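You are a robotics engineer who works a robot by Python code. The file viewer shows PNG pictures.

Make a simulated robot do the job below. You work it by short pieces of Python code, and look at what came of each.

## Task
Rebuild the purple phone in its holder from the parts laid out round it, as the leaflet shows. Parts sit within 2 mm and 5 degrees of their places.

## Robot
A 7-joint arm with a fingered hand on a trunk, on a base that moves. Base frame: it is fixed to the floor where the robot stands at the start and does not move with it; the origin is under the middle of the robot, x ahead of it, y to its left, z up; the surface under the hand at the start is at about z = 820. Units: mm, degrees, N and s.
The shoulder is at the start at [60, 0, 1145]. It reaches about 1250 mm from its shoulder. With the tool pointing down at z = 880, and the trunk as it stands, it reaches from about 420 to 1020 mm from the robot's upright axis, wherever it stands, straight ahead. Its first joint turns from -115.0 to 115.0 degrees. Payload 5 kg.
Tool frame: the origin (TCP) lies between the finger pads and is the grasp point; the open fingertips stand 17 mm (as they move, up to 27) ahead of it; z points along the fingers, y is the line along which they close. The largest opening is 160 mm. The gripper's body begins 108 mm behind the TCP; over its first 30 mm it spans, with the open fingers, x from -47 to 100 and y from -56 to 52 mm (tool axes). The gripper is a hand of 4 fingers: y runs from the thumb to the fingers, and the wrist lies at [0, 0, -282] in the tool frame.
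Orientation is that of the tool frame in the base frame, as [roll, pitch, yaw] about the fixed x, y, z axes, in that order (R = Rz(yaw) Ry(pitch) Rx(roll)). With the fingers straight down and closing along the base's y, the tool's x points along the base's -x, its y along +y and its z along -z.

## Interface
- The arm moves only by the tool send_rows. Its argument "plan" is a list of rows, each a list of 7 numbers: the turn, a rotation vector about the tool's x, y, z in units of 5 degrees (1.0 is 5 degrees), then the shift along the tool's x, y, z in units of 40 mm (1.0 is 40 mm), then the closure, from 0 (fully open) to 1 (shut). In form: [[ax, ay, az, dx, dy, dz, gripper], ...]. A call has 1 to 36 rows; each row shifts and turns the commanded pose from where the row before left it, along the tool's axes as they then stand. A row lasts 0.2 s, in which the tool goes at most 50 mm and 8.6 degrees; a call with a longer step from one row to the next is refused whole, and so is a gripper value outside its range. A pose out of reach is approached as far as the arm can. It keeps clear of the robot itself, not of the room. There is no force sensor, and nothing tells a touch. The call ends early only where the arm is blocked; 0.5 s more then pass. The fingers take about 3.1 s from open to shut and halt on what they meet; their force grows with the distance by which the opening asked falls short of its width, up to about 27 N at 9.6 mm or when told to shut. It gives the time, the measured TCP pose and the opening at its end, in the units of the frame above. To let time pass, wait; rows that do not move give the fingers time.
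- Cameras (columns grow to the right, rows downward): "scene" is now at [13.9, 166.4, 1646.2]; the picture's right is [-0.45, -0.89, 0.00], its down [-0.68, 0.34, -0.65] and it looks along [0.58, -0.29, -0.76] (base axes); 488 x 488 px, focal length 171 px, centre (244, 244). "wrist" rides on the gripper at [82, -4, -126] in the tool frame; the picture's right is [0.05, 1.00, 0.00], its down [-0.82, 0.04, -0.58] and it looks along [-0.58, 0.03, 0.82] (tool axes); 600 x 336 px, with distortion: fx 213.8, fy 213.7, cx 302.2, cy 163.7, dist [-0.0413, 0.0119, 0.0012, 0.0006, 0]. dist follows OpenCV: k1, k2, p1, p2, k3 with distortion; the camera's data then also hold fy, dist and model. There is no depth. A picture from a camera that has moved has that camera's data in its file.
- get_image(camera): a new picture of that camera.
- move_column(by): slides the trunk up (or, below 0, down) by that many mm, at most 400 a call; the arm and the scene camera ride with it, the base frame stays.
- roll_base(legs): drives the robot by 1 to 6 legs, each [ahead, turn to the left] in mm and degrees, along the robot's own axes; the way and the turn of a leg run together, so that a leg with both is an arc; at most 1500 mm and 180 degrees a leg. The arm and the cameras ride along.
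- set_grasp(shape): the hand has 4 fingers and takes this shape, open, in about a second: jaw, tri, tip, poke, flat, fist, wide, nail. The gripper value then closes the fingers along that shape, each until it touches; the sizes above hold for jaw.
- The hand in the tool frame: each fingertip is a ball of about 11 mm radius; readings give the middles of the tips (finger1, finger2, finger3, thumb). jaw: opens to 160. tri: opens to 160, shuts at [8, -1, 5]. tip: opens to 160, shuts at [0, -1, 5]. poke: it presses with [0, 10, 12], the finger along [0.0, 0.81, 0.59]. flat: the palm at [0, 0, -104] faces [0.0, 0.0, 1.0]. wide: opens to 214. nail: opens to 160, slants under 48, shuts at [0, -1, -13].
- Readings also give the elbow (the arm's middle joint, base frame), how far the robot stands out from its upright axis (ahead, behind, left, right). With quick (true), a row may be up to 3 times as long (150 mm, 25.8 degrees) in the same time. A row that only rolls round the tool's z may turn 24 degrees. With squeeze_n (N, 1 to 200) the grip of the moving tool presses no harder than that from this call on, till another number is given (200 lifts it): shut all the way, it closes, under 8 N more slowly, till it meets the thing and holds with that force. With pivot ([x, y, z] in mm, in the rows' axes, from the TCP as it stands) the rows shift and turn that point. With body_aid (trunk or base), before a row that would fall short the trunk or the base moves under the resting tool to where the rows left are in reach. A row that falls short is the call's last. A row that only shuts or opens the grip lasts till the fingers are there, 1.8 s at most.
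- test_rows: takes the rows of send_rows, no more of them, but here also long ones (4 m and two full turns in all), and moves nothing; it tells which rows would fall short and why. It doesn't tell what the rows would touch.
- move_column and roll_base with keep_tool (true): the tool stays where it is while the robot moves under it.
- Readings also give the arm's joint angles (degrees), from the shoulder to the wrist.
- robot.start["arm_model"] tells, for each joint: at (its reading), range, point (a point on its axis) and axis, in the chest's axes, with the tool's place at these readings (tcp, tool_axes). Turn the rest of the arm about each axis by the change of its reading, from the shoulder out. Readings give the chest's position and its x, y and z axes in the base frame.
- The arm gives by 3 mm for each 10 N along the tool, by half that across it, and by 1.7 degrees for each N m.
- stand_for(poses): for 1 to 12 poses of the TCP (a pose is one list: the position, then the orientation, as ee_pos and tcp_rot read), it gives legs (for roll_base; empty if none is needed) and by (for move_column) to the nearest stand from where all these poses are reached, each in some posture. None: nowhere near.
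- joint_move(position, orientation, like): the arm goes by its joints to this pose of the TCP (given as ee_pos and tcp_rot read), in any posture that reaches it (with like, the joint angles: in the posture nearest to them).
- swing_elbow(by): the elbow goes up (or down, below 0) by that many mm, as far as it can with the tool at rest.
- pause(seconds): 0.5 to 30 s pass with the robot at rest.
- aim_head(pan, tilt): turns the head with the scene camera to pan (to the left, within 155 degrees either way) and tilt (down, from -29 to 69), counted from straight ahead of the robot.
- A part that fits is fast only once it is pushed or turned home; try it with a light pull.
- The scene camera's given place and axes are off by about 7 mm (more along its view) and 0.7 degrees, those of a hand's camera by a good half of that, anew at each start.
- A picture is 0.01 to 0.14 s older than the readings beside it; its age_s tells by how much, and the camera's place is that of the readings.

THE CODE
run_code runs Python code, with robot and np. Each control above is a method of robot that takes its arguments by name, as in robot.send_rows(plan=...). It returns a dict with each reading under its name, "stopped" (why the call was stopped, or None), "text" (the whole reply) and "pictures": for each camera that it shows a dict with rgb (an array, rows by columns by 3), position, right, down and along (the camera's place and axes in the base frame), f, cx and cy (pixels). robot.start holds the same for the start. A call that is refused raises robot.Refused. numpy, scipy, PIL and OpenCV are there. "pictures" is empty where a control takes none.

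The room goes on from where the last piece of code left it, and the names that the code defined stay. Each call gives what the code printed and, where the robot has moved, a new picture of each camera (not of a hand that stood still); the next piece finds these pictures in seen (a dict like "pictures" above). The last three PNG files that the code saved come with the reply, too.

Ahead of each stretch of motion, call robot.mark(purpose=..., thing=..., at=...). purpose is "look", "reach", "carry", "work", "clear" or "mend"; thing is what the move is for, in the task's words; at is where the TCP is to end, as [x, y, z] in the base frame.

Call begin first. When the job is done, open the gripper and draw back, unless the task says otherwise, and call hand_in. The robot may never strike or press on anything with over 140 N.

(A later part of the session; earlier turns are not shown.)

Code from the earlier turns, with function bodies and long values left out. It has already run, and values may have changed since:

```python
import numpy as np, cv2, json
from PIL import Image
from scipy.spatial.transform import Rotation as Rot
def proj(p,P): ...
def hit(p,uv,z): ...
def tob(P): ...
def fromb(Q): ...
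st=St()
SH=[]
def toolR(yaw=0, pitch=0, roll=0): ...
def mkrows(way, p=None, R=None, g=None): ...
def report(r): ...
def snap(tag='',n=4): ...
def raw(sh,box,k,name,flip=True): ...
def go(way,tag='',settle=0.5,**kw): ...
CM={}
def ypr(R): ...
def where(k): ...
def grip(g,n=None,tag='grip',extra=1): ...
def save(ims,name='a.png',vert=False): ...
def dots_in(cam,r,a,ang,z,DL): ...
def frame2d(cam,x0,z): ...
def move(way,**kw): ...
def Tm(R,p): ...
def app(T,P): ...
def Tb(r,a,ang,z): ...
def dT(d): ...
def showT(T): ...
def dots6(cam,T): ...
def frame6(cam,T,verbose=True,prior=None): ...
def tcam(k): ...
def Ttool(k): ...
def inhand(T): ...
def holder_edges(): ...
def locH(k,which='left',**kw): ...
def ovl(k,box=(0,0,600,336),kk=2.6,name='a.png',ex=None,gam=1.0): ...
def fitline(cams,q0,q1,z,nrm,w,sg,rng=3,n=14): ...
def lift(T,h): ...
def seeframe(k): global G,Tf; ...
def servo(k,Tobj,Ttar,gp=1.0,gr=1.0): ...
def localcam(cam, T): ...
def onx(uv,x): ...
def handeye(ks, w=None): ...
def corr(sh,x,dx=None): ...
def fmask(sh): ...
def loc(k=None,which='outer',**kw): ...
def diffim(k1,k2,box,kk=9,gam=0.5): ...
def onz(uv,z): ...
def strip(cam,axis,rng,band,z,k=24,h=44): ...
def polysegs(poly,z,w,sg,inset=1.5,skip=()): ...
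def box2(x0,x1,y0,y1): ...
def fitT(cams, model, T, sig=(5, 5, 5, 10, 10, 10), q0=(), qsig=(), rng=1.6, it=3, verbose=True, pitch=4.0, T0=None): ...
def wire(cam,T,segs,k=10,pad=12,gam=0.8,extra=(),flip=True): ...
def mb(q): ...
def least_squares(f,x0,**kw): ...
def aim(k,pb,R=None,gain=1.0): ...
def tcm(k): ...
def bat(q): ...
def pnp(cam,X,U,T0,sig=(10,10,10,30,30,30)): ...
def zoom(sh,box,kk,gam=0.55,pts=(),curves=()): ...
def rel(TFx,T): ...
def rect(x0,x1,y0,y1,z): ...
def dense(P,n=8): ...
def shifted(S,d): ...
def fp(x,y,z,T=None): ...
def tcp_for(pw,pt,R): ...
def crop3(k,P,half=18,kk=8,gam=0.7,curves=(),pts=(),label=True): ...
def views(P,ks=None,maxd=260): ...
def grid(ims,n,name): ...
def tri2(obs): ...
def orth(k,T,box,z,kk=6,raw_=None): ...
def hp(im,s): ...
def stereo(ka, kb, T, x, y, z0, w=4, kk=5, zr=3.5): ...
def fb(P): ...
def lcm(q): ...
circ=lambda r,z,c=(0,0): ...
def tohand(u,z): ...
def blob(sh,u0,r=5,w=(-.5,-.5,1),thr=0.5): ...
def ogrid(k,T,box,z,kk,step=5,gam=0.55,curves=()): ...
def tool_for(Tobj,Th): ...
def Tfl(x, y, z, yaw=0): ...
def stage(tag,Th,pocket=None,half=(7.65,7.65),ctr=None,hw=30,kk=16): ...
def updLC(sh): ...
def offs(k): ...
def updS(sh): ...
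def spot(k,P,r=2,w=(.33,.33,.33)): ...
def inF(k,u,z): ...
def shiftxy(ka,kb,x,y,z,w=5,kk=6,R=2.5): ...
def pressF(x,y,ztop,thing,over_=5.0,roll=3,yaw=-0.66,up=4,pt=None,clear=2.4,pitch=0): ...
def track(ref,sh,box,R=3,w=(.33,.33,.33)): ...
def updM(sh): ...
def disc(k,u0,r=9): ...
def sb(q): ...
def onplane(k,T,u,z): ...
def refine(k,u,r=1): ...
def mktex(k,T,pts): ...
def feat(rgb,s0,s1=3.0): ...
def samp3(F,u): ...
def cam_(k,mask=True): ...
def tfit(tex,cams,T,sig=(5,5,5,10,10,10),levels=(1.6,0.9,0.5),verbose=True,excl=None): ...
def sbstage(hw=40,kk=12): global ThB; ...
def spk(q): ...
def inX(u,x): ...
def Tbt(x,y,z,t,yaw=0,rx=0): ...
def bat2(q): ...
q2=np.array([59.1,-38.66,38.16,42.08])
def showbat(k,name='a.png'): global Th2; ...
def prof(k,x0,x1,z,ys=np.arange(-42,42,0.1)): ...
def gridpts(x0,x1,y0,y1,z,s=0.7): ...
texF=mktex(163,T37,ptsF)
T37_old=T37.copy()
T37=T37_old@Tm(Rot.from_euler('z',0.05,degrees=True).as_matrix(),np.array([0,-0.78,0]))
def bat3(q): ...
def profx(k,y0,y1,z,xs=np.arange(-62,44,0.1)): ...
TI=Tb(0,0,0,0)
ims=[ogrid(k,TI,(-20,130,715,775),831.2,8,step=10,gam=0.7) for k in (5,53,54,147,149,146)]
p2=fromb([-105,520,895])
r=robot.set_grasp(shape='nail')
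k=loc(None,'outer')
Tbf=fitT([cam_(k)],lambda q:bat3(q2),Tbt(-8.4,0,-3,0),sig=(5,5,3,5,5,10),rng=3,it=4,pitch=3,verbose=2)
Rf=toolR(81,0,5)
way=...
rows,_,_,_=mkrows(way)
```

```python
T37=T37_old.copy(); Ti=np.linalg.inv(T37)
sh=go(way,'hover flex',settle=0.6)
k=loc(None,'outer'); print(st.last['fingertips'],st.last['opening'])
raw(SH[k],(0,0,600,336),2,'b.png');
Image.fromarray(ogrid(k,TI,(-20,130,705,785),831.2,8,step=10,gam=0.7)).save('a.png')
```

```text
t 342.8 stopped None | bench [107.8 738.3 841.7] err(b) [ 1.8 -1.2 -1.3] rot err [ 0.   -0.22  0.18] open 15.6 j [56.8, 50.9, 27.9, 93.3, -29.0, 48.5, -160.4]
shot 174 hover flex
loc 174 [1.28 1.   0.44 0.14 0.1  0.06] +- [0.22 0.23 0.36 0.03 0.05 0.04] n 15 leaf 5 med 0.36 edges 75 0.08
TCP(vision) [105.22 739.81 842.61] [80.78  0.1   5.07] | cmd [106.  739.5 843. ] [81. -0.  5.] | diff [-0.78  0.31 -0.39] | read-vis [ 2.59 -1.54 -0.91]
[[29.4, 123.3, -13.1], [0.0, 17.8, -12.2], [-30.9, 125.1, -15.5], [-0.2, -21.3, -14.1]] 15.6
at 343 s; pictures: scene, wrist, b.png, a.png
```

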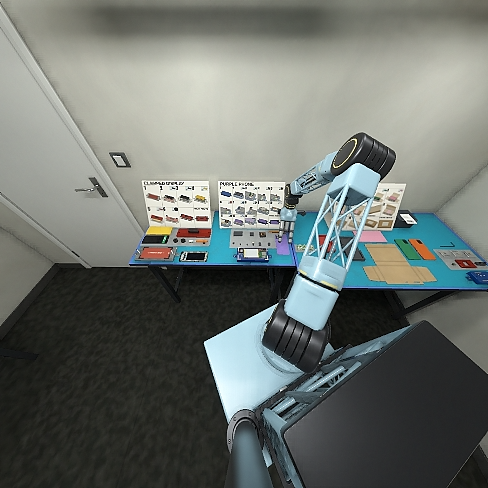

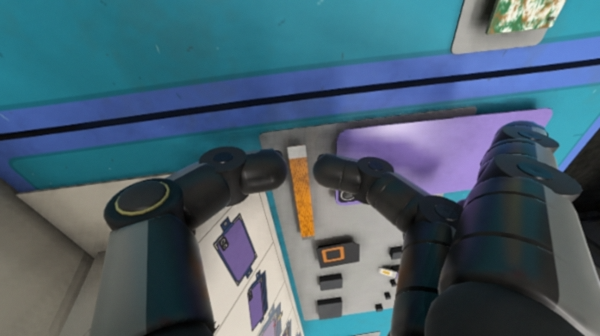

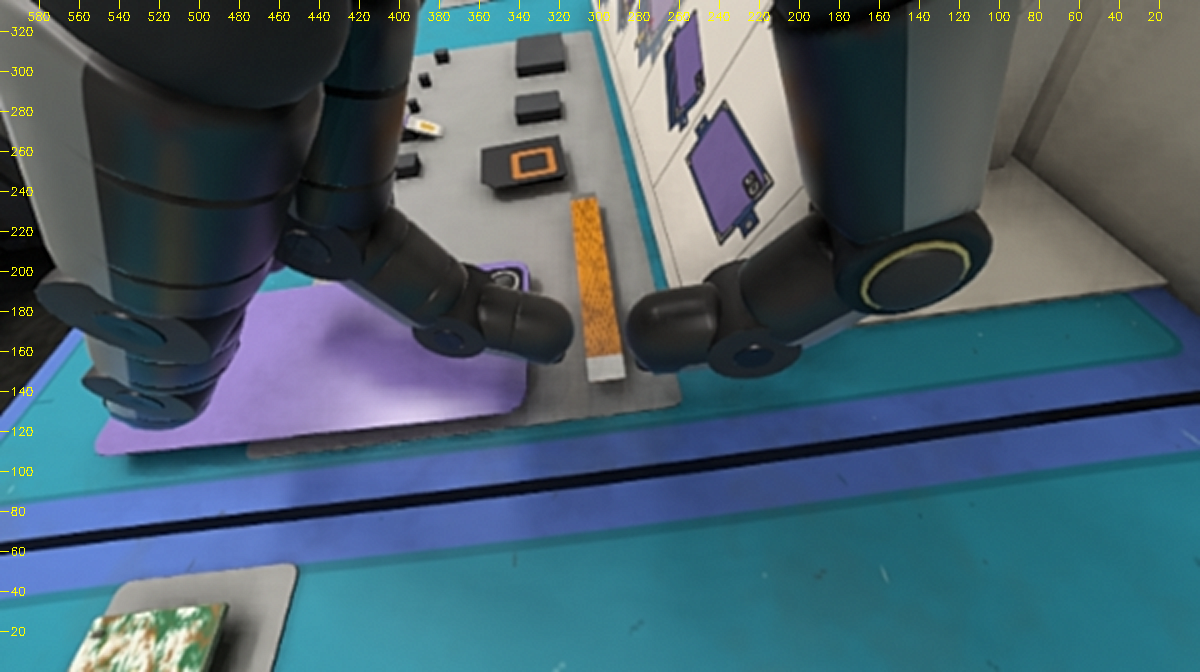

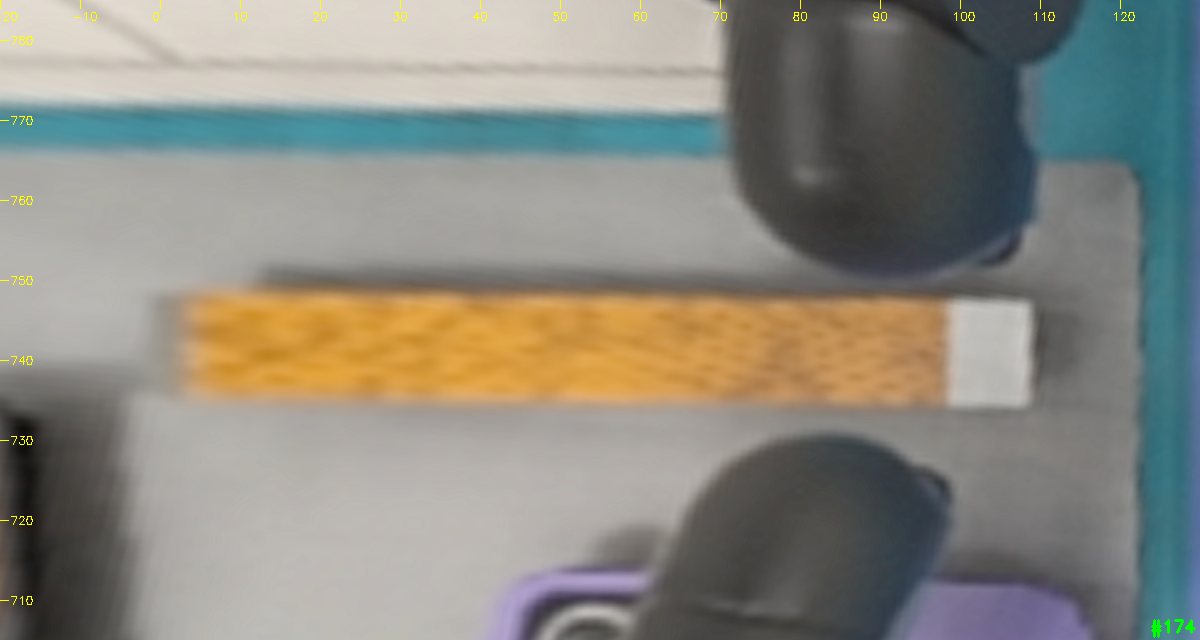

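```python
OR=(1,0,-1)
def flx(q):
    W,x0,x1,x2=q; S=lambda a,b,n,sg,w:(np.array(a,float),np.array(b,float),np.array(n,float),sg,w)
    return [S([-47,W/2,0],[42,W/2,0],[0,1,0],-1,OR),S([-47,-W/2,0],[42,-W/2,0],[0,-1,0],-1,OR),S([x0,-5,0],[x0,5,0],[-1,0,0],-1,OR),S([x1,-5,0],[x1,5,0],[1,0,0],-1,OR),S([x2,-5,0],[x2,5,0],[1,0,0],-1,(1,1,1))]
qf=np.array([13.5,-50,44.3,54.6])
TX,qf=fitT([cam_(k) for k in (174,5,53,54,147,149)],flx,Tb(55,741.5,-0.7,832.2),sig=(0.5,5,3,2,2,10),q0=qf,qsig=(1,0.2,2,2),rng=2,it=4,pitch=2.5,verbose=2); print(showT(TX))
ims=[]
for k in (174,147,54,66,97):
    for x in (-53,50):
        ims.append(crop3(k,app(TX,np.array([x,0,0.])),18,8,curves=[(app(TX,rect(-55,qf[3],-qf[0]/2,qf[0]/2,0)),(255,0,255))],gam=0.6))
grid(ims,4,'a.png')
raw(SH[174],(260,130,340,190),14,'b.png');
```

```text
fitT n 441 med 0.27 sd [0.19 0.03 0.04 0.34 0.07 0.06] q [ 13.08 -49.99  43.9   54.37] [(0, 0, 0.1), (0, 1, -0.1), (0, 2, 0.3), (0, 3, -0.2), (0, 4, -0.2), (1, 0, 0.4), (1, 1, -0.4), (1, 2, -0.2), (2, 0, -0.4), (2, 1, 0.3), (2, 2, -0.1), (3, 0, -0.4), (3, 1, 0.4), (3, 2, -0.1), (3, 3, 0.3), (4, 0, 0.3), (4, 1, -0.2), (4, 2, 0.1), (4, 3, 0.3), (4, 4, 0.3), (5, 0, -0.1), (5, 1, 0.1), (5, 2, 0.2), (5, 3, -0.0), (5, 4, 0.1)]
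pos [ 55.   741.35 831.43] yaw -0.68 tiltY -0.43 tiltX 2.41
at 343 s; pictures: a.png, b.png
```

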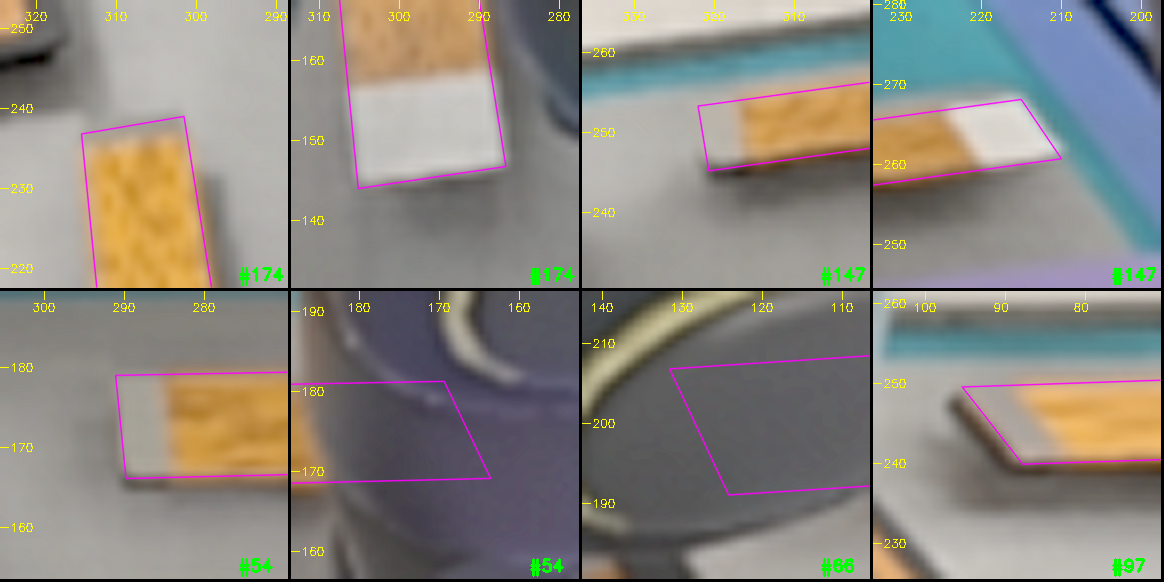

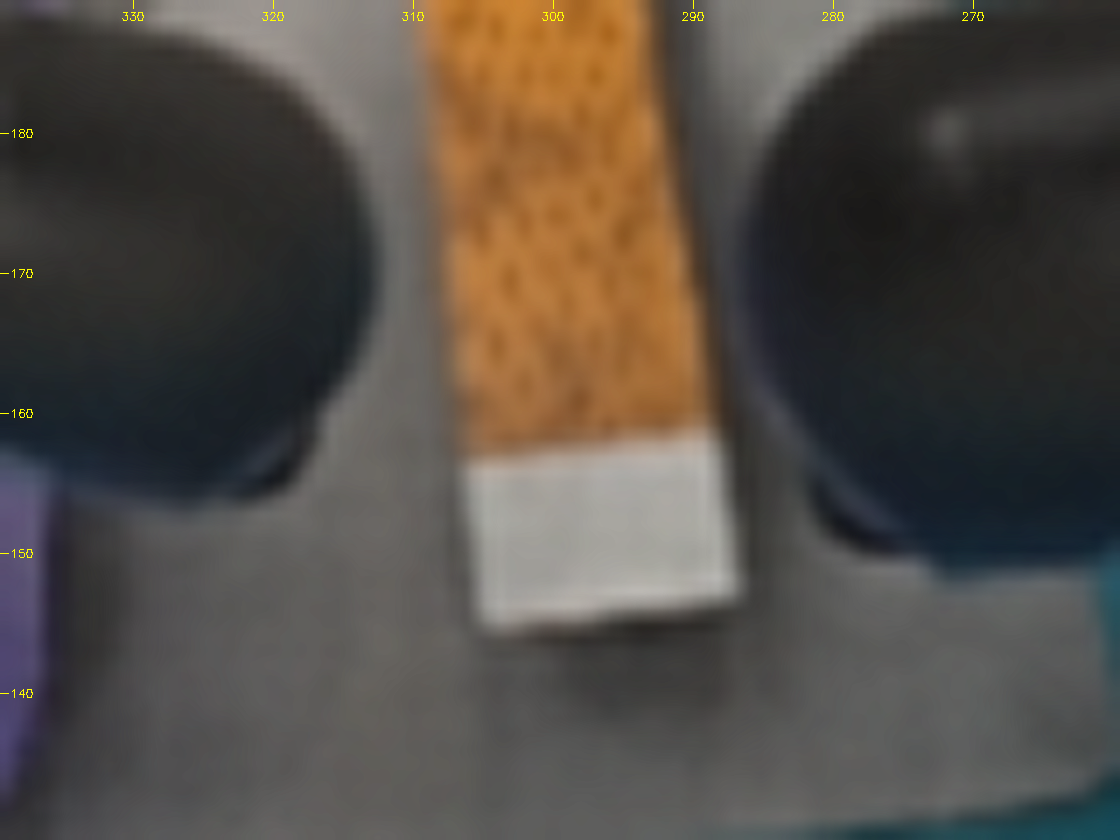

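```python
print([tob(p).round(1).tolist() for p in hit(CM[174],[(160,175),(100,182),(20,192)],821.3)])
pc,Rc=aim(174,[103.8,740.7,827.5],toolR(81,0,5))
sh=go([(pc,Rc,None,3.5)],'down at flex',settle=0.6)
k=loc(None,'outer'); print(st.last['fingertips'],st.last['opening'])
TX1=fitT([cam_(k)],lambda q:flx(qf),TX,sig=(3,3,3,2,2,5),rng=2,it=3,pitch=2.5); print(showT(TX1))
print('white end in tool',app(np.linalg.inv(Ttool(k))@TX,[[49.2,0,0],[49.2,6.6,0],[49.2,-6.6,0]]).round(2).tolist())
raw(SH[k],(230,120,380,260),7,'b.png');
```

```text
[[93.5, 850.7, 821.3], [94.9, 899.3, 821.3], [96.2, 963.3, 821.3]]
t 344.7 stopped None | bench [106.3 740.  828.5] err(b) [ 1.7 -0.4  0.6] rot err [-0.17 -0.41  0.09] open 15.6 j [56.3, 52.1, 27.6, 93.0, -29.6, 47.8, -160.4]
shot 175 down at flex
loc 175 [ 1.59 -0.02  0.92  0.08  0.12  0.01] +- [0.22 0.24 0.54 0.05 0.07 0.06] n 13 leaf 4 med 0.36 edges 69 0.03
TCP(vision) [103.01 741.02 829.15] [81.27  0.16  5.14] | cmd [104.58 740.39 827.89] [81.22 -0.1   4.93] | diff [-1.57  0.63  1.26] | read-vis [ 3.28 -1.05 -0.65]
[[29.4, 123.3, -13.1], [0.0, 17.8, -12.2], [-30.9, 125.1, -15.5], [-0.2, -21.3, -14.1]] 15.6
fitT n 74 med 0.07 sd [0.48 0.04 0.49 1.43 0.26 0.07] q [] 
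pos [ 53.84 741.44 830.74] yaw -0.66 tiltY 0.60 tiltX 0.84
white end in tool [[1.2, 0.31, -2.64], [0.28, -6.17, -3.5], [2.13, 6.79, -1.78]]
at 345 s; pictures: scene, wrist, b.png
```

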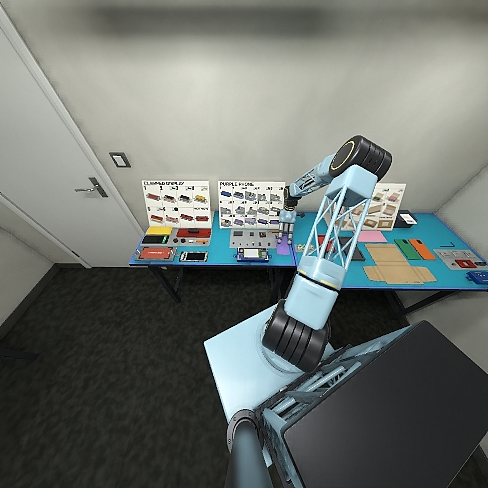

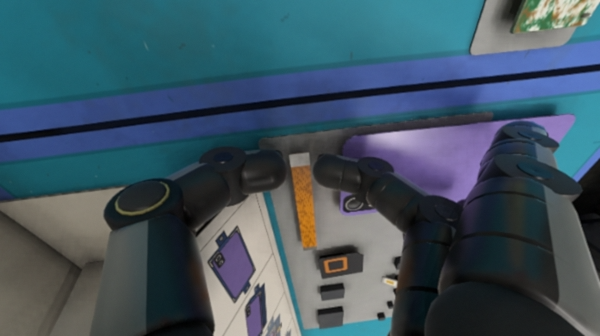

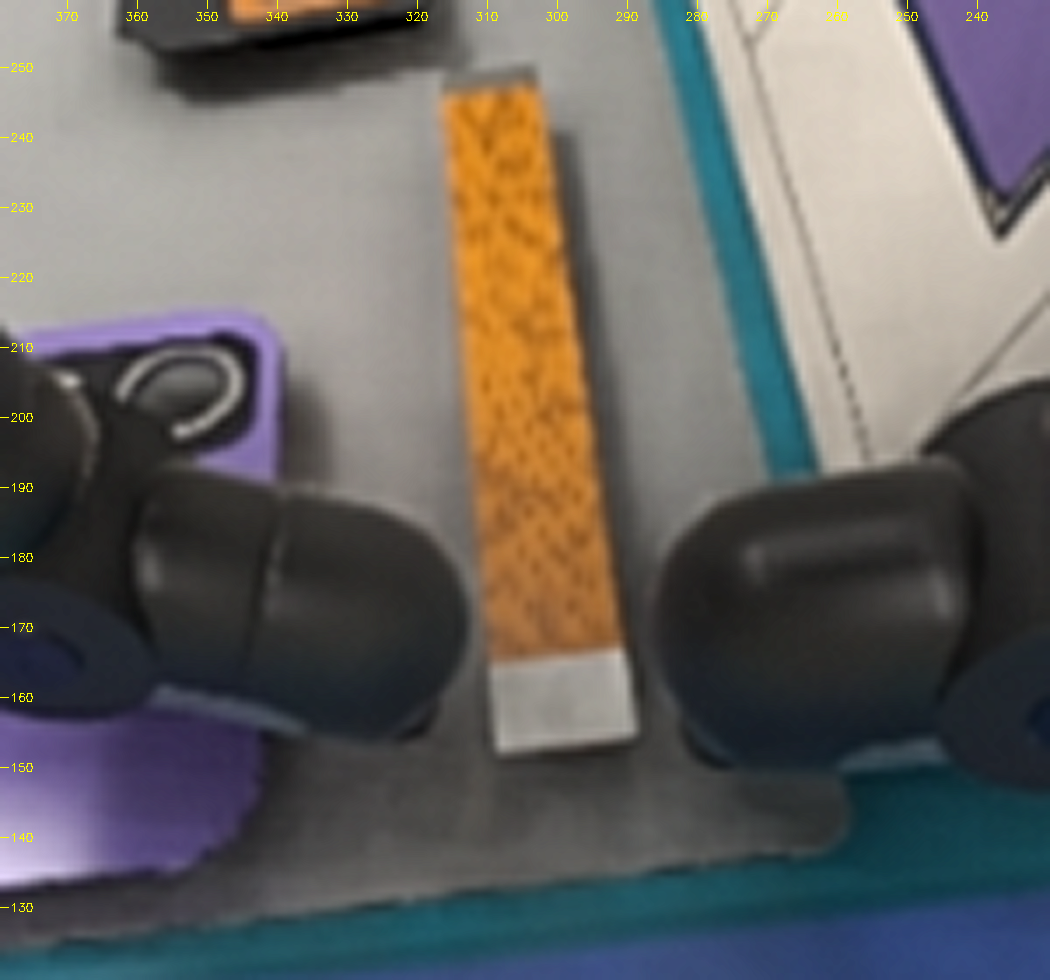

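```python
sh=go([(st.p+fromb([0.3,0,-2.2]),None,None,2.5)],'down at flex 2',settle=0.5)
k=loc(None,'outer')
TX1=fitT([cam_(k)],lambda q:flx(qf),TX,sig=(3,3,3,2,2,5),rng=2,it=3,pitch=2.5); print(showT(TX1))
w=app(np.linalg.inv(Ttool(k))@TX,[[49.2,0,0],[49.2,6.6,0],[49.2,-6.6,0]]); print('white end in tool',w.round(2).tolist())
if w[0,2]<-3.8:
    sh=grip(1.0,1.2,'pinch flex',1)
    r=robot.pause(seconds=0.6); st.last=r; sh=snap('pinched'); k=loc(None,'outer'); print(r['opening'],r['fingertips'])
raw(SH[k],(230,120,380,260),7,'b.png');
```

```text
t 345.7 stopped None | bench [106.7 739.1 826.4] err(b) [ 1.9 -1.3  0.7] rot err [-0.17 -0.41  0.09] open 15.6 j [56.3, 52.3, 27.5, 92.9, -29.7, 47.7, -160.4]
shot 176 down at flex 2
loc 176 [2.04 0.72 0.79 0.13 0.05 0.06] +- [0.21 0.25 0.54 0.05 0.07 0.06] n 13 leaf 4 med 0.38 edges 70 0.06
TCP(vision) [104.34 741.05 827.34] [81.24  0.01  5.23] | cmd [104.88 740.39 825.69] [81.22 -0.1   4.93] | diff [-0.54  0.66  1.65] | read-vis [ 2.4  -1.97 -0.94]
fitT n 75 med 0.06 sd [0.49 0.04 0.48 1.4  0.25 0.07] q [] 
pos [ 54.13 741.4  831.13] yaw -0.69 tiltY 0.37 tiltX 1.51
white end in tool [[-0.1, 0.71, -4.42], [-1.03, -5.77, -5.29], [0.83, 7.18, -3.55]]
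t 347.0 stopped None | bench [106.8 739.  826.5] err(b) [ 1.9 -1.4  0.8] rot err [-0.17 -0.41  0.09] open 0.3 j [56.4, 52.3, 27.5, 92.9, -29.7, 47.7, -160.4]
tips [[29.8, 118.4, -9.2], [-0.8, 10.0, -11.4], [-30.1, 122.3, -12.3], [0.7, -14.0, -14.0]]
shot 177 pinch flex
loc 178 [1.95 0.7  0.75 0.14 0.06 0.05] +- [0.22 0.25 0.54 0.05 0.07 0.06] n 13 leaf 4 med 0.41 edges 69 0.05
TCP(vision) [104.49 741.07 827.58] [81.26  0.03  5.24] | cmd [104.88 740.39 825.69] [81.22 -0.1   4.93] | diff [-0.39  0.68  1.89] | read-vis [ 2.25 -1.99 -1.08]
0.2 [[30.6, 116.0, -7.6], [-0.8, 10.0, -11.4], [-29.6, 115.9, -7.3], [0.7, -14.0, -14.0]]
at 348 s; pictures: scene, wrist, b.png
```

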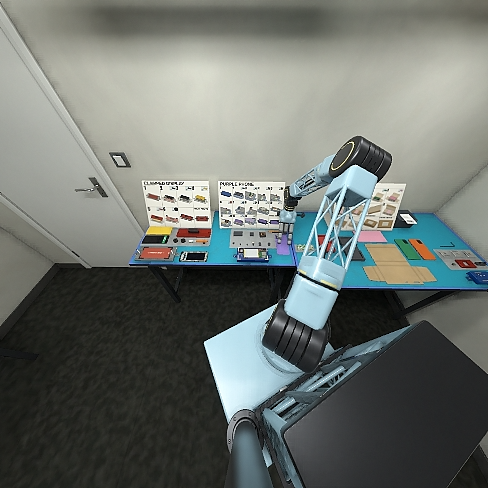

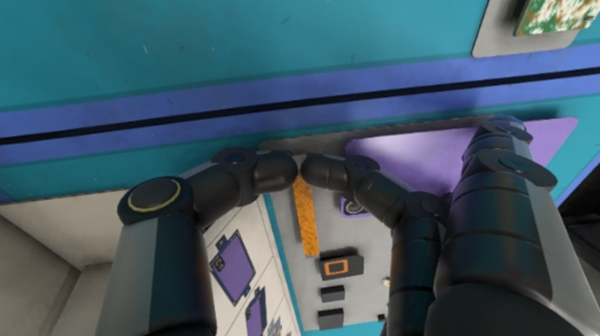

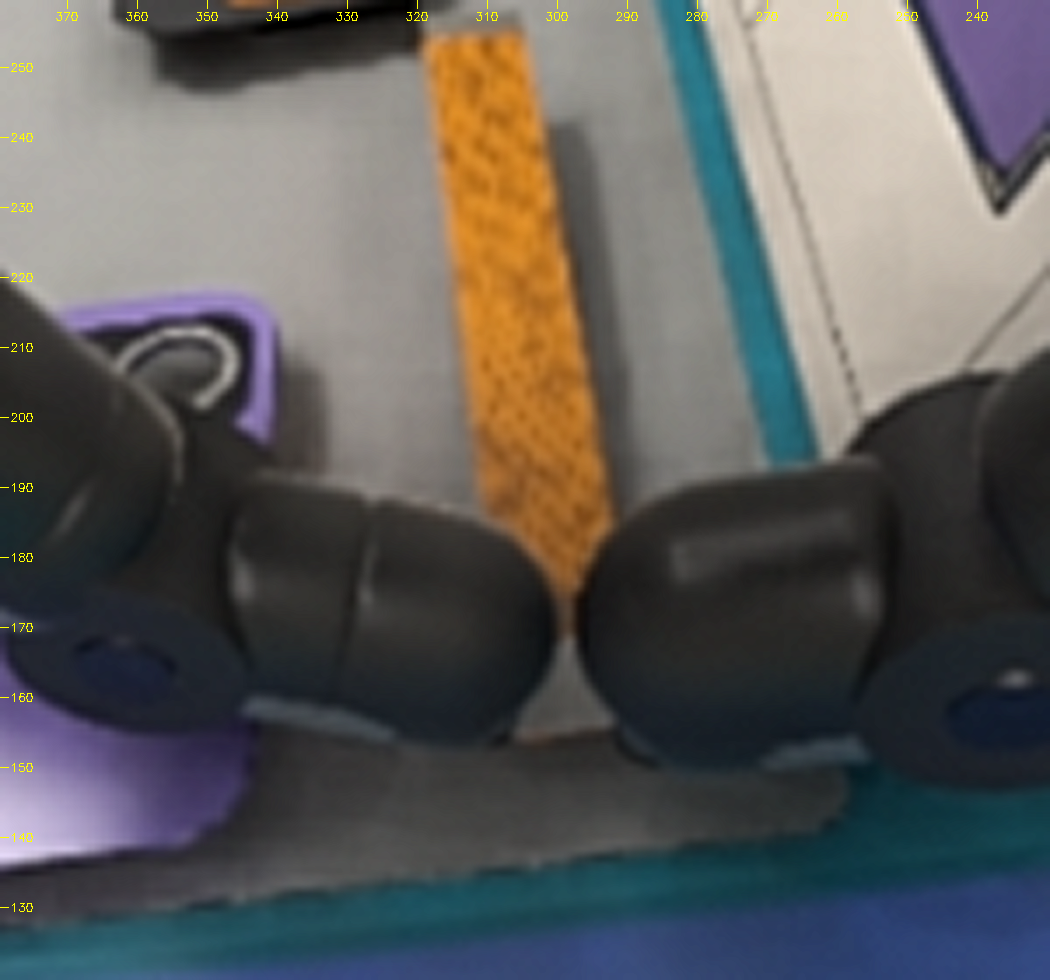

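```python
def flxh(q): 
    S=flx(q); a=lambda s,x0,x1:(np.array([x0,s[0][1],0]),np.array([x1,s[1][1],0]),s[2],s[3],s[4])
    return [a(S[0],-47,22),a(S[1],-47,22),S[2]]
TX2=fitT([cam_(178)],lambda q:flxh(qf),TX1,sig=(1,3,3,3,5,5),rng=3,it=4,pitch=2.5); print(showT(TX2))
robot.mark(purpose='carry',thing='orange flex cable',at=[float(v) for v in fp(39,-15.8,-1)])
sh=go([(st.p+fromb([0,0,4]),None,None,2),(st.p+fromb([0,-1,11]),None,None,3.5)],'lift flex',settle=0.6)
k=loc(None,'outer'); print(st.last['opening'],st.last['fingertips'])
ThX=np.linalg.inv(Ttool(178))@TX2; print(inhand(ThX))
raw(SH[k],(230,120,380,280),6,'b.png');
```

```text
fitT n 58 med 0.07 sd [0.9  0.04 0.56 2.26 0.86 0.11] q [] 
pos [ 55.53 741.65 832.49] yaw 0.67 tiltY -2.24 tiltX 2.56
t 349.6 stopped None | bench [105.8 738.4 838. ] err(b) [ 1.  -1.   1.3] rot err [-0.17 -0.41  0.09] open 0.0 j [56.6, 51.3, 27.9, 93.2, -29.3, 48.3, -160.6]
shot 179 lift flex
loc 179 [ 0.36 -0.47  0.23  0.06  0.1   0.14] +- [0.23 0.24 0.38 0.03 0.05 0.04] n 14 leaf 5 med 0.37 edges 71 0.06
TCP(vision) [103.62 739.88 838.29] [81.25  0.04  5.21] | cmd [104.88 739.39 836.69] [81.22 -0.1   4.93] | diff [-1.25  0.49  1.6 ] | read-vis [ 2.22 -1.47 -0.29]
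0.0 [[30.6, 116.0, -7.6], [-0.1, 9.2, -11.8], [-30.1, 114.8, -6.5], [0.7, -14.0, -14.0]]
in tool: pos [-48.48   7.28  -4.25] ang [-170.83   -3.11    7.73]
at 350 s; pictures: scene, wrist, b.png
```

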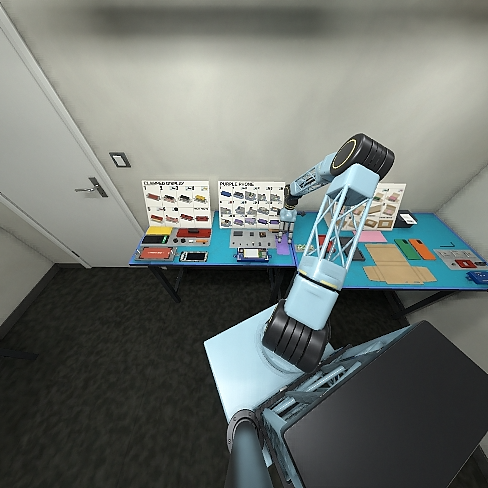

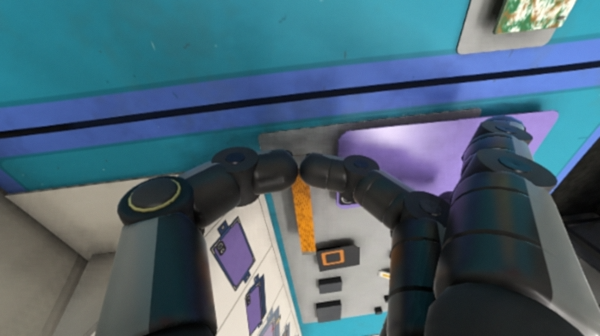

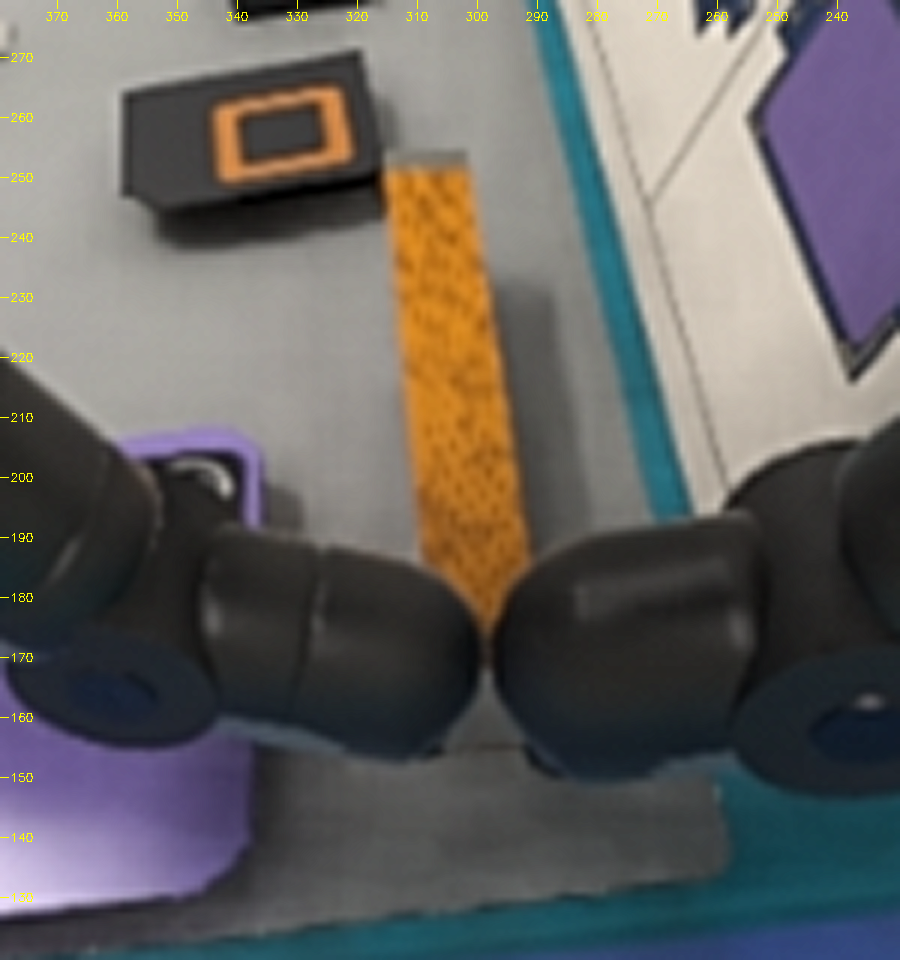

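```python
TXr=Tb(54.5,741.4,-0.68,831.3)
def flxh2(q):
    S=flxh(q); return S+[(np.array([q[3],-3.5,0]),np.array([q[3],3.5,0]),np.array([1.,0,0]),-1,(1,1,1))]
def fitflex(k,Th,rng=3):
    c=tcm(k); T=fitT([c],lambda q:flxh(qf),Th,sig=(0.4,2,0.6,4,8,6),rng=rng,it=4,pitch=2.0,verbose=True); return T
# pivot the prior about the held end
def about(T,p): return T@Tm(np.eye(3),np.array(p,float))
def fitflexH(k,Th,sig=(0.5,1.5,0.5,4,10,8),rng=3):
    sh_=np.array([49.2,0,0])
    mod=lambda q:[(a-sh_,b-sh_,n,s,w) for a,b,n,s,w in flxh(qf)]
    return about(fitT([tcm(k)],mod,about(Th,sh_),sig=sig,rng=rng,it=4,pitch=2.0),-sh_)
E=about(ThX,[49.2,0,0]); E[:3,3]=[-0.3,0,-2.8]; Th0=about(E,[-49.2,0,0])
for k in (178,179):
    ThX=fitflexH(k,Th0); print(inhand(about(ThX,[49.2,0,0])), showT(Ttool(k)@ThX))
save([crop3(179,(Ttool(179)@ThX)[:3,3],62,8,curves=[(app(Ttool(179)@ThX,dense(rect(-55,qf[3],-qf[0]/2,qf[0]/2,0))),(255,0,255))])],'a.png')
```

```text
fitT n 72 med 0.06 sd [0.47 0.09 0.47 1.82 0.35 0.12] q [] 
in tool: pos [-0.78 -0.87 -2.79] ang [-170.16    2.81   11.48] pos [ 54.8  741.6  833.47] yaw 0.81 tiltY 3.72 tiltX 6.32
fitT n 71 med 0.1 sd [0.47 0.09 0.46 2.52 0.34 0.08] q [] 
in tool: pos [-0.03 -1.18 -3.34] ang [-172.09   -2.92    7.14] pos [ 54.66 741.87 839.67] yaw -0.60 tiltY -2.15 tiltX 1.98
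at 350 s; pictures: a.png
```

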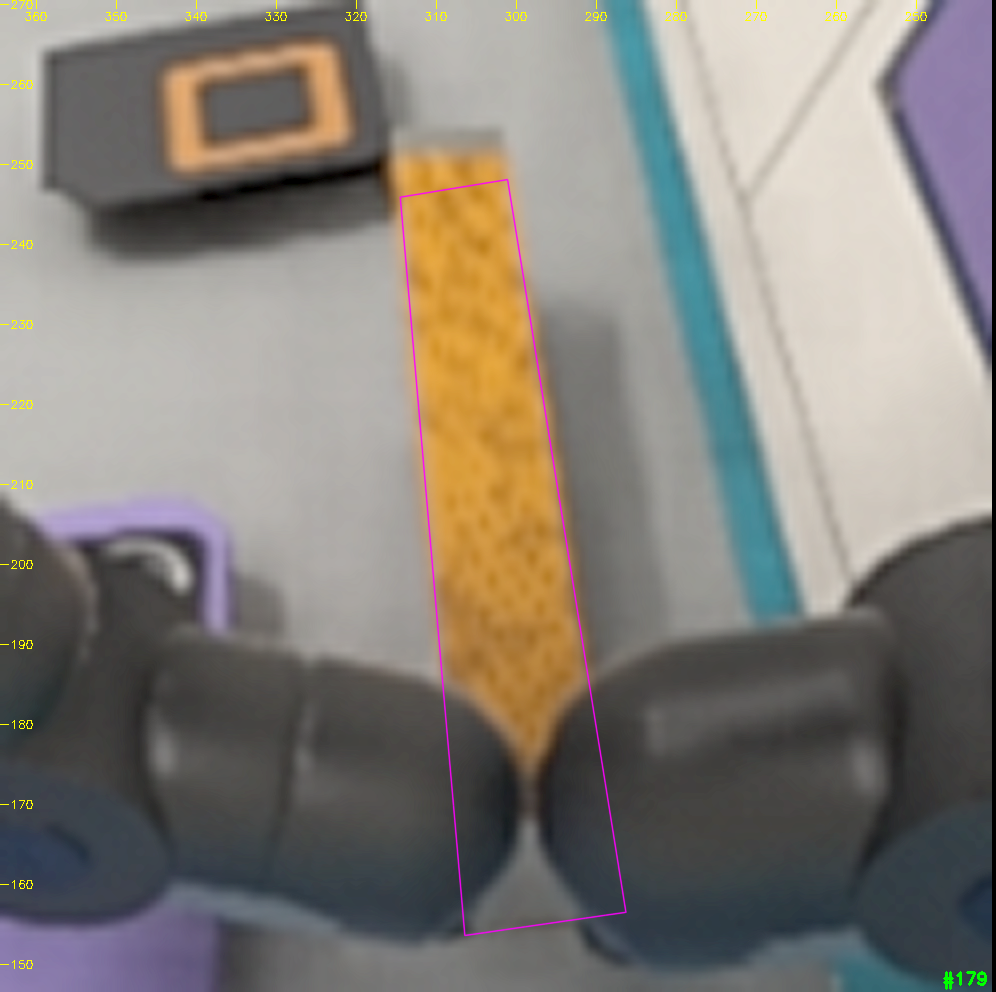

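```python
Th1=fitflexH(178,Th0)
def flexmod():
    W=qf[0]; S=lambda a,b,n,sg,w:(np.array(a,float),np.array(b,float),np.array(n,float),sg,w)
    return [S([-47,W/2,0],[22,W/2,0],[0,1,0],-1,OR),S([-47,-W/2,0],[22,-W/2,0],[0,-1,0],-1,OR),S([-50,-5.3,0],[-50,-1,0],[-1,0,0],-1,OR),S([-50,1,0],[-50,5.3,0],[-1,0,0],-1,OR),S([-50,-3,0],[-50,3,0],[-1,0,0],-1,OR)]
def fitflexH(k,Th,sig=(0.5,1.5,0.5,8,10,8),rng=3):
    sh_=np.array([49.2,0,0]); mod=lambda q:[(a-sh_,b-sh_,n,s,w) for a,b,n,s,w in flexmod()]
    return about(fitT([tcm(k)],mod,about(Th,sh_),sig=sig,rng=rng,it=4,pitch=1.5),-sh_)
E=about(Th1,[49.2,0,0])@Tm(Rot.from_euler('xyz',[-10,-1.2,-1.5],degrees=True).as_matrix(),np.zeros(3)); Th1=about(E,[-49.2,0,0])
ThX=fitflexH(179,Th1); print(inhand(about(ThX,[49.2,0,0])), showT(Ttool(179)@ThX))
print(inhand(about(fitflexH(176,np.linalg.inv(Ttool(176))@TXr),[49.2,0,0])),'ref',inhand(about(np.linalg.inv(Ttool(176))@TXr,[49.2,0,0])))
save([crop3(179,(Ttool(179)@ThX)[:3,3],62,8,curves=[(app(Ttool(179)@ThX,dense(rect(-55,qf[3],-qf[0]/2,qf[0]/2,0))),(255,0,255))])],'a.png')
```

```text
fitT n 72 med 0.06 sd [0.47 0.09 0.47 1.82 0.35 0.12] q [] 
fitT n 100 med 0.06 sd [0.49 0.08 0.48 1.23 0.34 0.08] q [] 
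in tool: pos [-1.06 -1.23 -2.72] ang [-171.64    1.17   -5.08] pos [ 53.63 741.95 842.58] yaw -0.53 tiltY 1.96 tiltX -10.23
fitT n 100 med 0.06 sd [0.46 0.08 0.44 2.21 0.33 0.07] q [] 
in tool: pos [-1.1   0.74 -3.75] ang [-171.96   -0.61    4.35] ref in tool: pos [-0.6   0.69 -3.91] ang [-171.95   -0.74    5.18]
at 350 s; pictures: a.png
```

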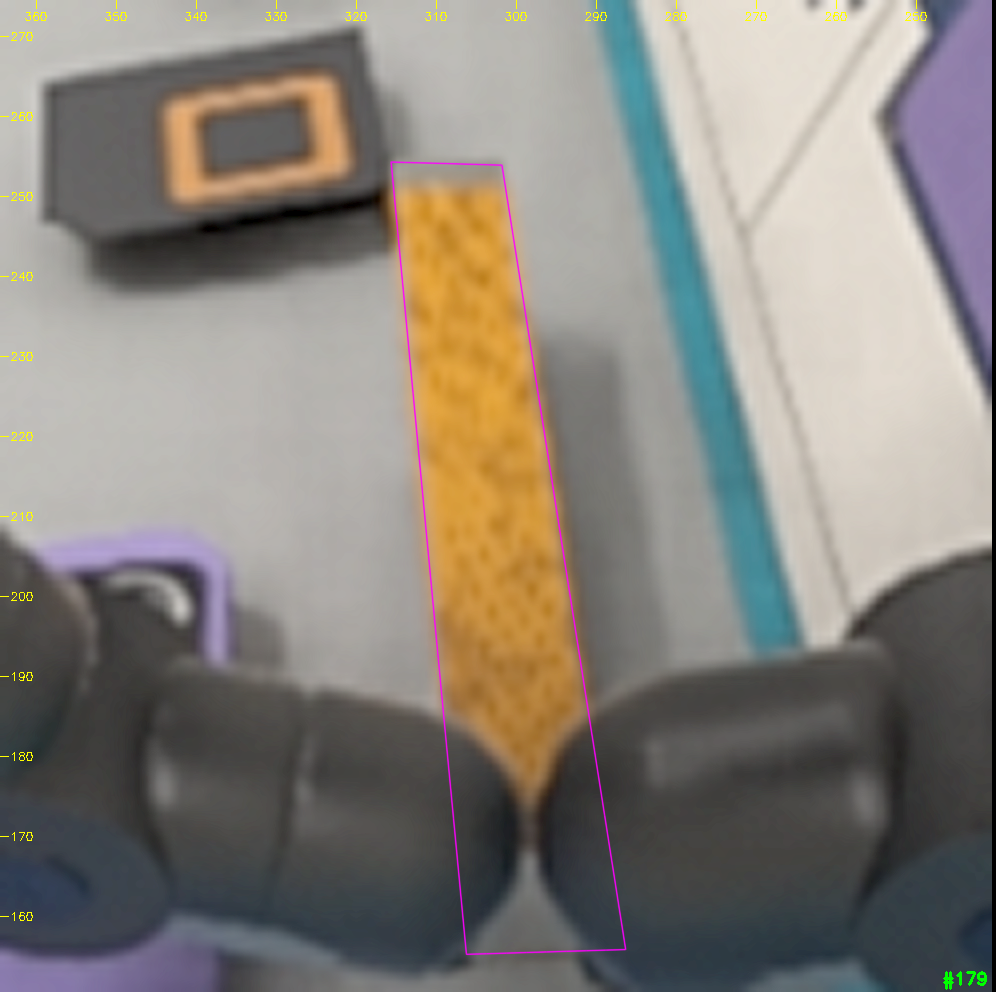

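```python
def Tfx(xw,yw,zw,tilt,yaw=0,rx=0):
    # pose of the flex with its white-end centre at frame (xw,yw,zw); tilt>0: grey end lower
    T=Tfl(xw,yw,zw,yaw); T[:3,:3]=T[:3,:3]@Rot.from_euler('y',-tilt,degrees=True).as_matrix()@Rot.from_euler('x',rx,degrees=True).as_matrix(); return about(T,[-49.2,0,0])
k=179
Tt=tool_for(Tfx(38.35,-15.9,10,1.5,0,-6),ThX); print(tob(Tt[:3,3]))
Rc=Tt[:3,:3]@Ttool(k)[:3,:3].T@SH[k]['cR']; pt=Tt[:3,3]+fromb([1.3,-2,-1.3])-fromb([0,0,0])
way=[(fromb([102,728,856]),None,None,8),(fromb([80,690,876]),None,None,14),(pt+fromb([16,20,10]),Rc,None,20),(pt,Rc,None,8)]
sh=go(way,'flex over frame',settle=0.6)
k=loc(None,'outer'); print(st.last['opening'],st.last['fingertips'])
def showflex(k):
    global ThX
    ThX=fitflexH(k,ThX); print(inhand(about(ThX,[49.2,0,0]))); M=Ti@Ttool(k)@ThX; print(rel(T37,Ttool(k)@ThX)); print('white',app(M,[49.2,0,0]).round(2),'grey',app(M,[-52.5,0,0]).round(2),'tcp',(Ti@Ttool(k))[:3,3].round(2))
    save([crop3(k,(Ttool(k)@ThX)[:3,3],68,8,curves=[(app(Ttool(k)@ThX,dense(rect(-55,qf[3],-qf[0]/2,qf[0]/2,0))),(255,0,255)),(app(T37,rect(-66,-61.5,-22.4,-9.3,-5)),(0,255,0))])],'a.png')
showflex(k)
ptsF2=np.r_[gridpts(52,79,-33,12,-2.4),gridpts(38,79,16,32,-1.5),gridpts(-79,-66,3,30,-2.5)]
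texF2=mktex(163,T37_old,ptsF2); print('frame',rel(T37,tfit(texF2,[cam_(k)],T37,sig=(3,3,3,3,3,3))))
```

```text
[-70.84509275 526.66116308 863.40793176]
t 354.8 stopped None | bench [-68.1 524.2 862.5] err(b) [ 1.5 -0.4  0.4] rot err [-0.27 -0.32  0.21] open 0.0 j [39.8, 30.7, 22.7, 131.2, -34.1, 25.2, -132.6]
shot 180 flex over frame
loc 180 [ 1.51 -0.57  0.29  0.19  0.01  0.1 ] +- [0.1  0.14 0.08 0.03 0.03 0.02] n 15 leaf 0 med 0.12 edges 189 0.14
TCP(vision) [-70.22 525.84 863.26] [80.74 -2.82  0.44] | cmd [-69.55 524.66 862.11] [80.92 -2.91  0.24] | diff [-0.68  1.18  1.15] | read-vis [ 2.17 -1.63 -0.76]
0.0 [[30.6, 116.0, -7.6], [-0.2, 9.1, -11.7], [-30.1, 114.8, -6.5], [0.7, -14.0, -14.0]]
fitT n 100 med 0.11 sd [0.49 0.11 0.48 1.23 0.34 0.1 ] q [] 
in tool: pos [-1.02 -1.2  -2.24] ang [-171.96    1.63   -5.83]
in frame: [-10.14 -16.31   8.33] ang [-0.53 -1.21 -6.76]
white [ 39.05 -16.76   9.37] grey [-62.63 -15.83   7.22] tcp [ 39.99 -18.13   7.2 ]
tfit n [4339] ncc 0.835 sd [0.06 0.05 0.12 0.24 0.06 0.04]
frame in frame: [-0.87 -0.07 -0.8 ] ang [ 0.07 -0.16  2.68]
at 355 s; pictures: scene, wrist, a.png
```

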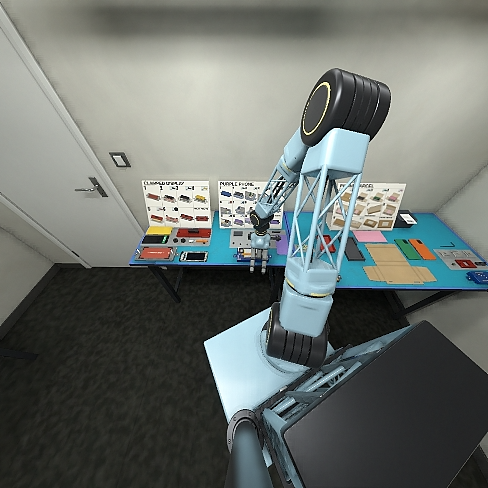

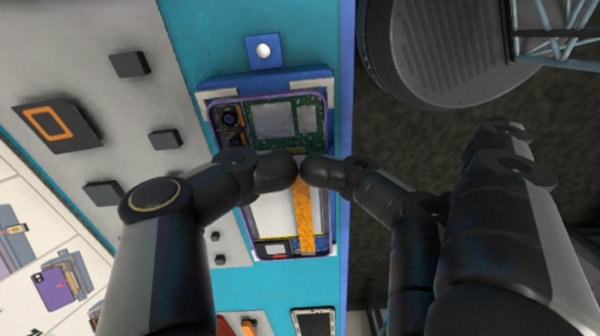

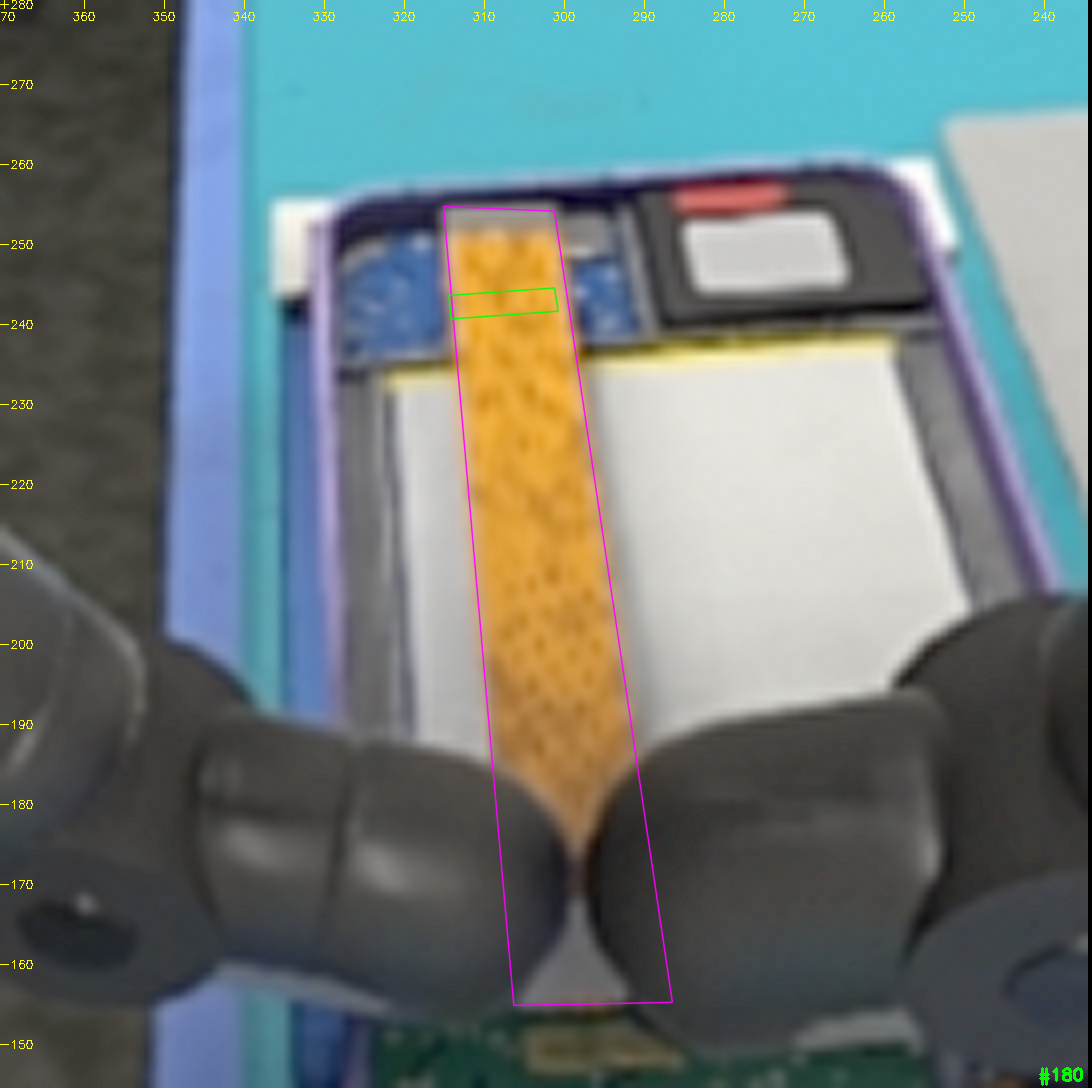

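```python
def rimoff(k,T=None,verbose=True):
    T=T37_old if T is None else T
    rgb=SH[k]['rgb'].astype(np.float32); m=SH[k].get('mask'); A=[];b=[]; out=[]
    def ridge(P):
        u=proj(CM[k],app(T,P)).astype(np.float32)
        if not np.isfinite(u).all() or u[:,0].min()<1 or u[:,0].max()>598 or u[:,1].min()<1 or u[:,1].max()>334: return None
        if m is not None and m[u[:,1].astype(int),u[:,0].astype(int)].any(): return None
        p=cv2.remap(rgb,u[None,:,0],u[None,:,1],cv2.INTER_CUBIC)[0]; s=p[:,0]-p[:,1]+0.35*(p[:,0]); s=np.convolve(s,np.ones(5)/5,'same'); i=int(np.argmax(s[4:-4]))+4
        return i if p[i,0]-p[i,1]>6 else None
    t=np.arange(-3,3.01,0.1)
    for x in np.arange(-64,65,4.):
        for sg in (-1,1):
            i=ridge(np.c_[np.full(len(t),x),sg*37+t,np.zeros(len(t))])
            if i is not None: A.append([0,1,np.radians(x),sg,0]); b.append(t[i])
    for y in np.arange(-15,16,3.):
        for sg in (-1,1):
            i=ridge(np.c_[sg*81.3+t,np.full(len(t),y),np.zeros(len(t))])
            if i is not None: A.append([1,0,-np.radians(y),0,sg]); b.append(t[i])
    A=np.array(A,float);b=np.array(b); o=least_squares(lambda d:np.r_[A@d-b,d*[0.05,0.05,0.05,1,1]],np.zeros(5),loss='soft_l1',f_scale=0.2)
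    if verbose: print(k,'rim offset x,y,yaw',o.x[:3].round(2),'size',o.x[3:].round(2),'n',len(b))
    return o.x[:3]
for k in (37,150,156,163,164,165,166,168,169,170,171,173,180): rimoff(k)
```

```text
37 rim offset x,y,yaw [-0.02  0.04  0.04] size [ 0.  -0.2] n 53
150 rim offset x,y,yaw [-0.05  0.06  0.07] size [ 0.4  -0.46] n 49
156 rim offset x,y,yaw [-0.41 -0.39  0.19] size [-0.28 -0.34] n 56
163 rim offset x,y,yaw [ 1.21 -0.32  0.07] size [ 0.07 -1.37] n 24
164 rim offset x,y,yaw [ 1.41 -0.29  0.18] size [ 0.06 -1.2 ] n 31
165 rim offset x,y,yaw [ 1.19 -1.07  0.11] size [ 0.03 -1.4 ] n 33
166 rim offset x,y,yaw [ 1.12 -1.16  0.05] size [ 0.   -1.45] n 37
168 rim offset x,y,yaw [ 1.14 -1.14  0.1 ] size [ 0.06 -1.46] n 38
169 rim offset x,y,yaw [ 2.62 -1.17  0.13] size [-0.07 -0.01] n 42
170 rim offset x,y,yaw [ 2.62 -1.24  0.14] size [-0.11 -0.01] n 46
171 rim offset x,y,yaw [ 2.61 -0.87  0.11] size [-0.1  -0.01] n 43
173 rim offset x,y,yaw [ 1.17 -0.27  0.16] size [-0.12 -1.43] n 52
180 rim offset x,y,yaw [ 1.28 -0.38  0.22] size [-0.1  -1.33] n 33
at 355 s; pictures: none, as the robot has not moved
```

```python
k=180
pc,Rc=servo(k,Ttool(k)@ThX,Tfx(38.3,-16.0,1.2,1.6,0,-6.5))
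sh=go([(pc,Rc,None,2.2)],'flex down',settle=0.6)
k=loc(None,'outer'); print(st.last['opening'],st.last['fingertips']); showflex(k); rimoff(k)
```

```text
t 356.7 stopped None | bench [-69.  523.5 854.8] err(b) [ 1.2 -2.   0.9] rot err [ 0.1  -0.39  0.14] open 0.0 j [38.0, 31.3, 21.1, 131.3, -35.9, 23.9, -131.0]
shot 181 flex down
loc 181 [0.42 2.41 0.64 0.17 0.11 0.11] +- [0.11 0.12 0.09 0.03 0.03 0.02] n 12 leaf 0 med 0.35 edges 187 0.14
TCP(vision) [-71.98 526.98 855.23] [81.26 -3.19  0.05] | cmd [-70.27 525.46 853.95] [81.44 -3.39  0.01] | diff [-1.71  1.52  1.28] | read-vis [ 2.94 -3.49 -0.43]
0.0 [[30.6, 116.0, -7.6], [-0.2, 9.1, -11.7], [-30.1, 114.8, -6.5], [0.7, -14.0, -14.0]]
fitT n 100 med 0.1 sd [0.49 0.12 0.48 0.94 0.34 0.11] q [] 
in tool: pos [-1.09 -1.19 -1.99] ang [-171.62    2.54   -9.9 ]
in frame: [-11.99 -15.96   0.46] ang [  0.33  -0.73 -10.52]
white [ 37.2  -15.67   1.09] grey [-64.49 -16.26  -0.21] tcp [ 38.23 -17.03  -0.83]
181 rim offset x,y,yaw [ 1.1  -0.26 -0.02] size [-0.04 -1.46] n 33
at 357 s; pictures: scene, wrist, a.png
```

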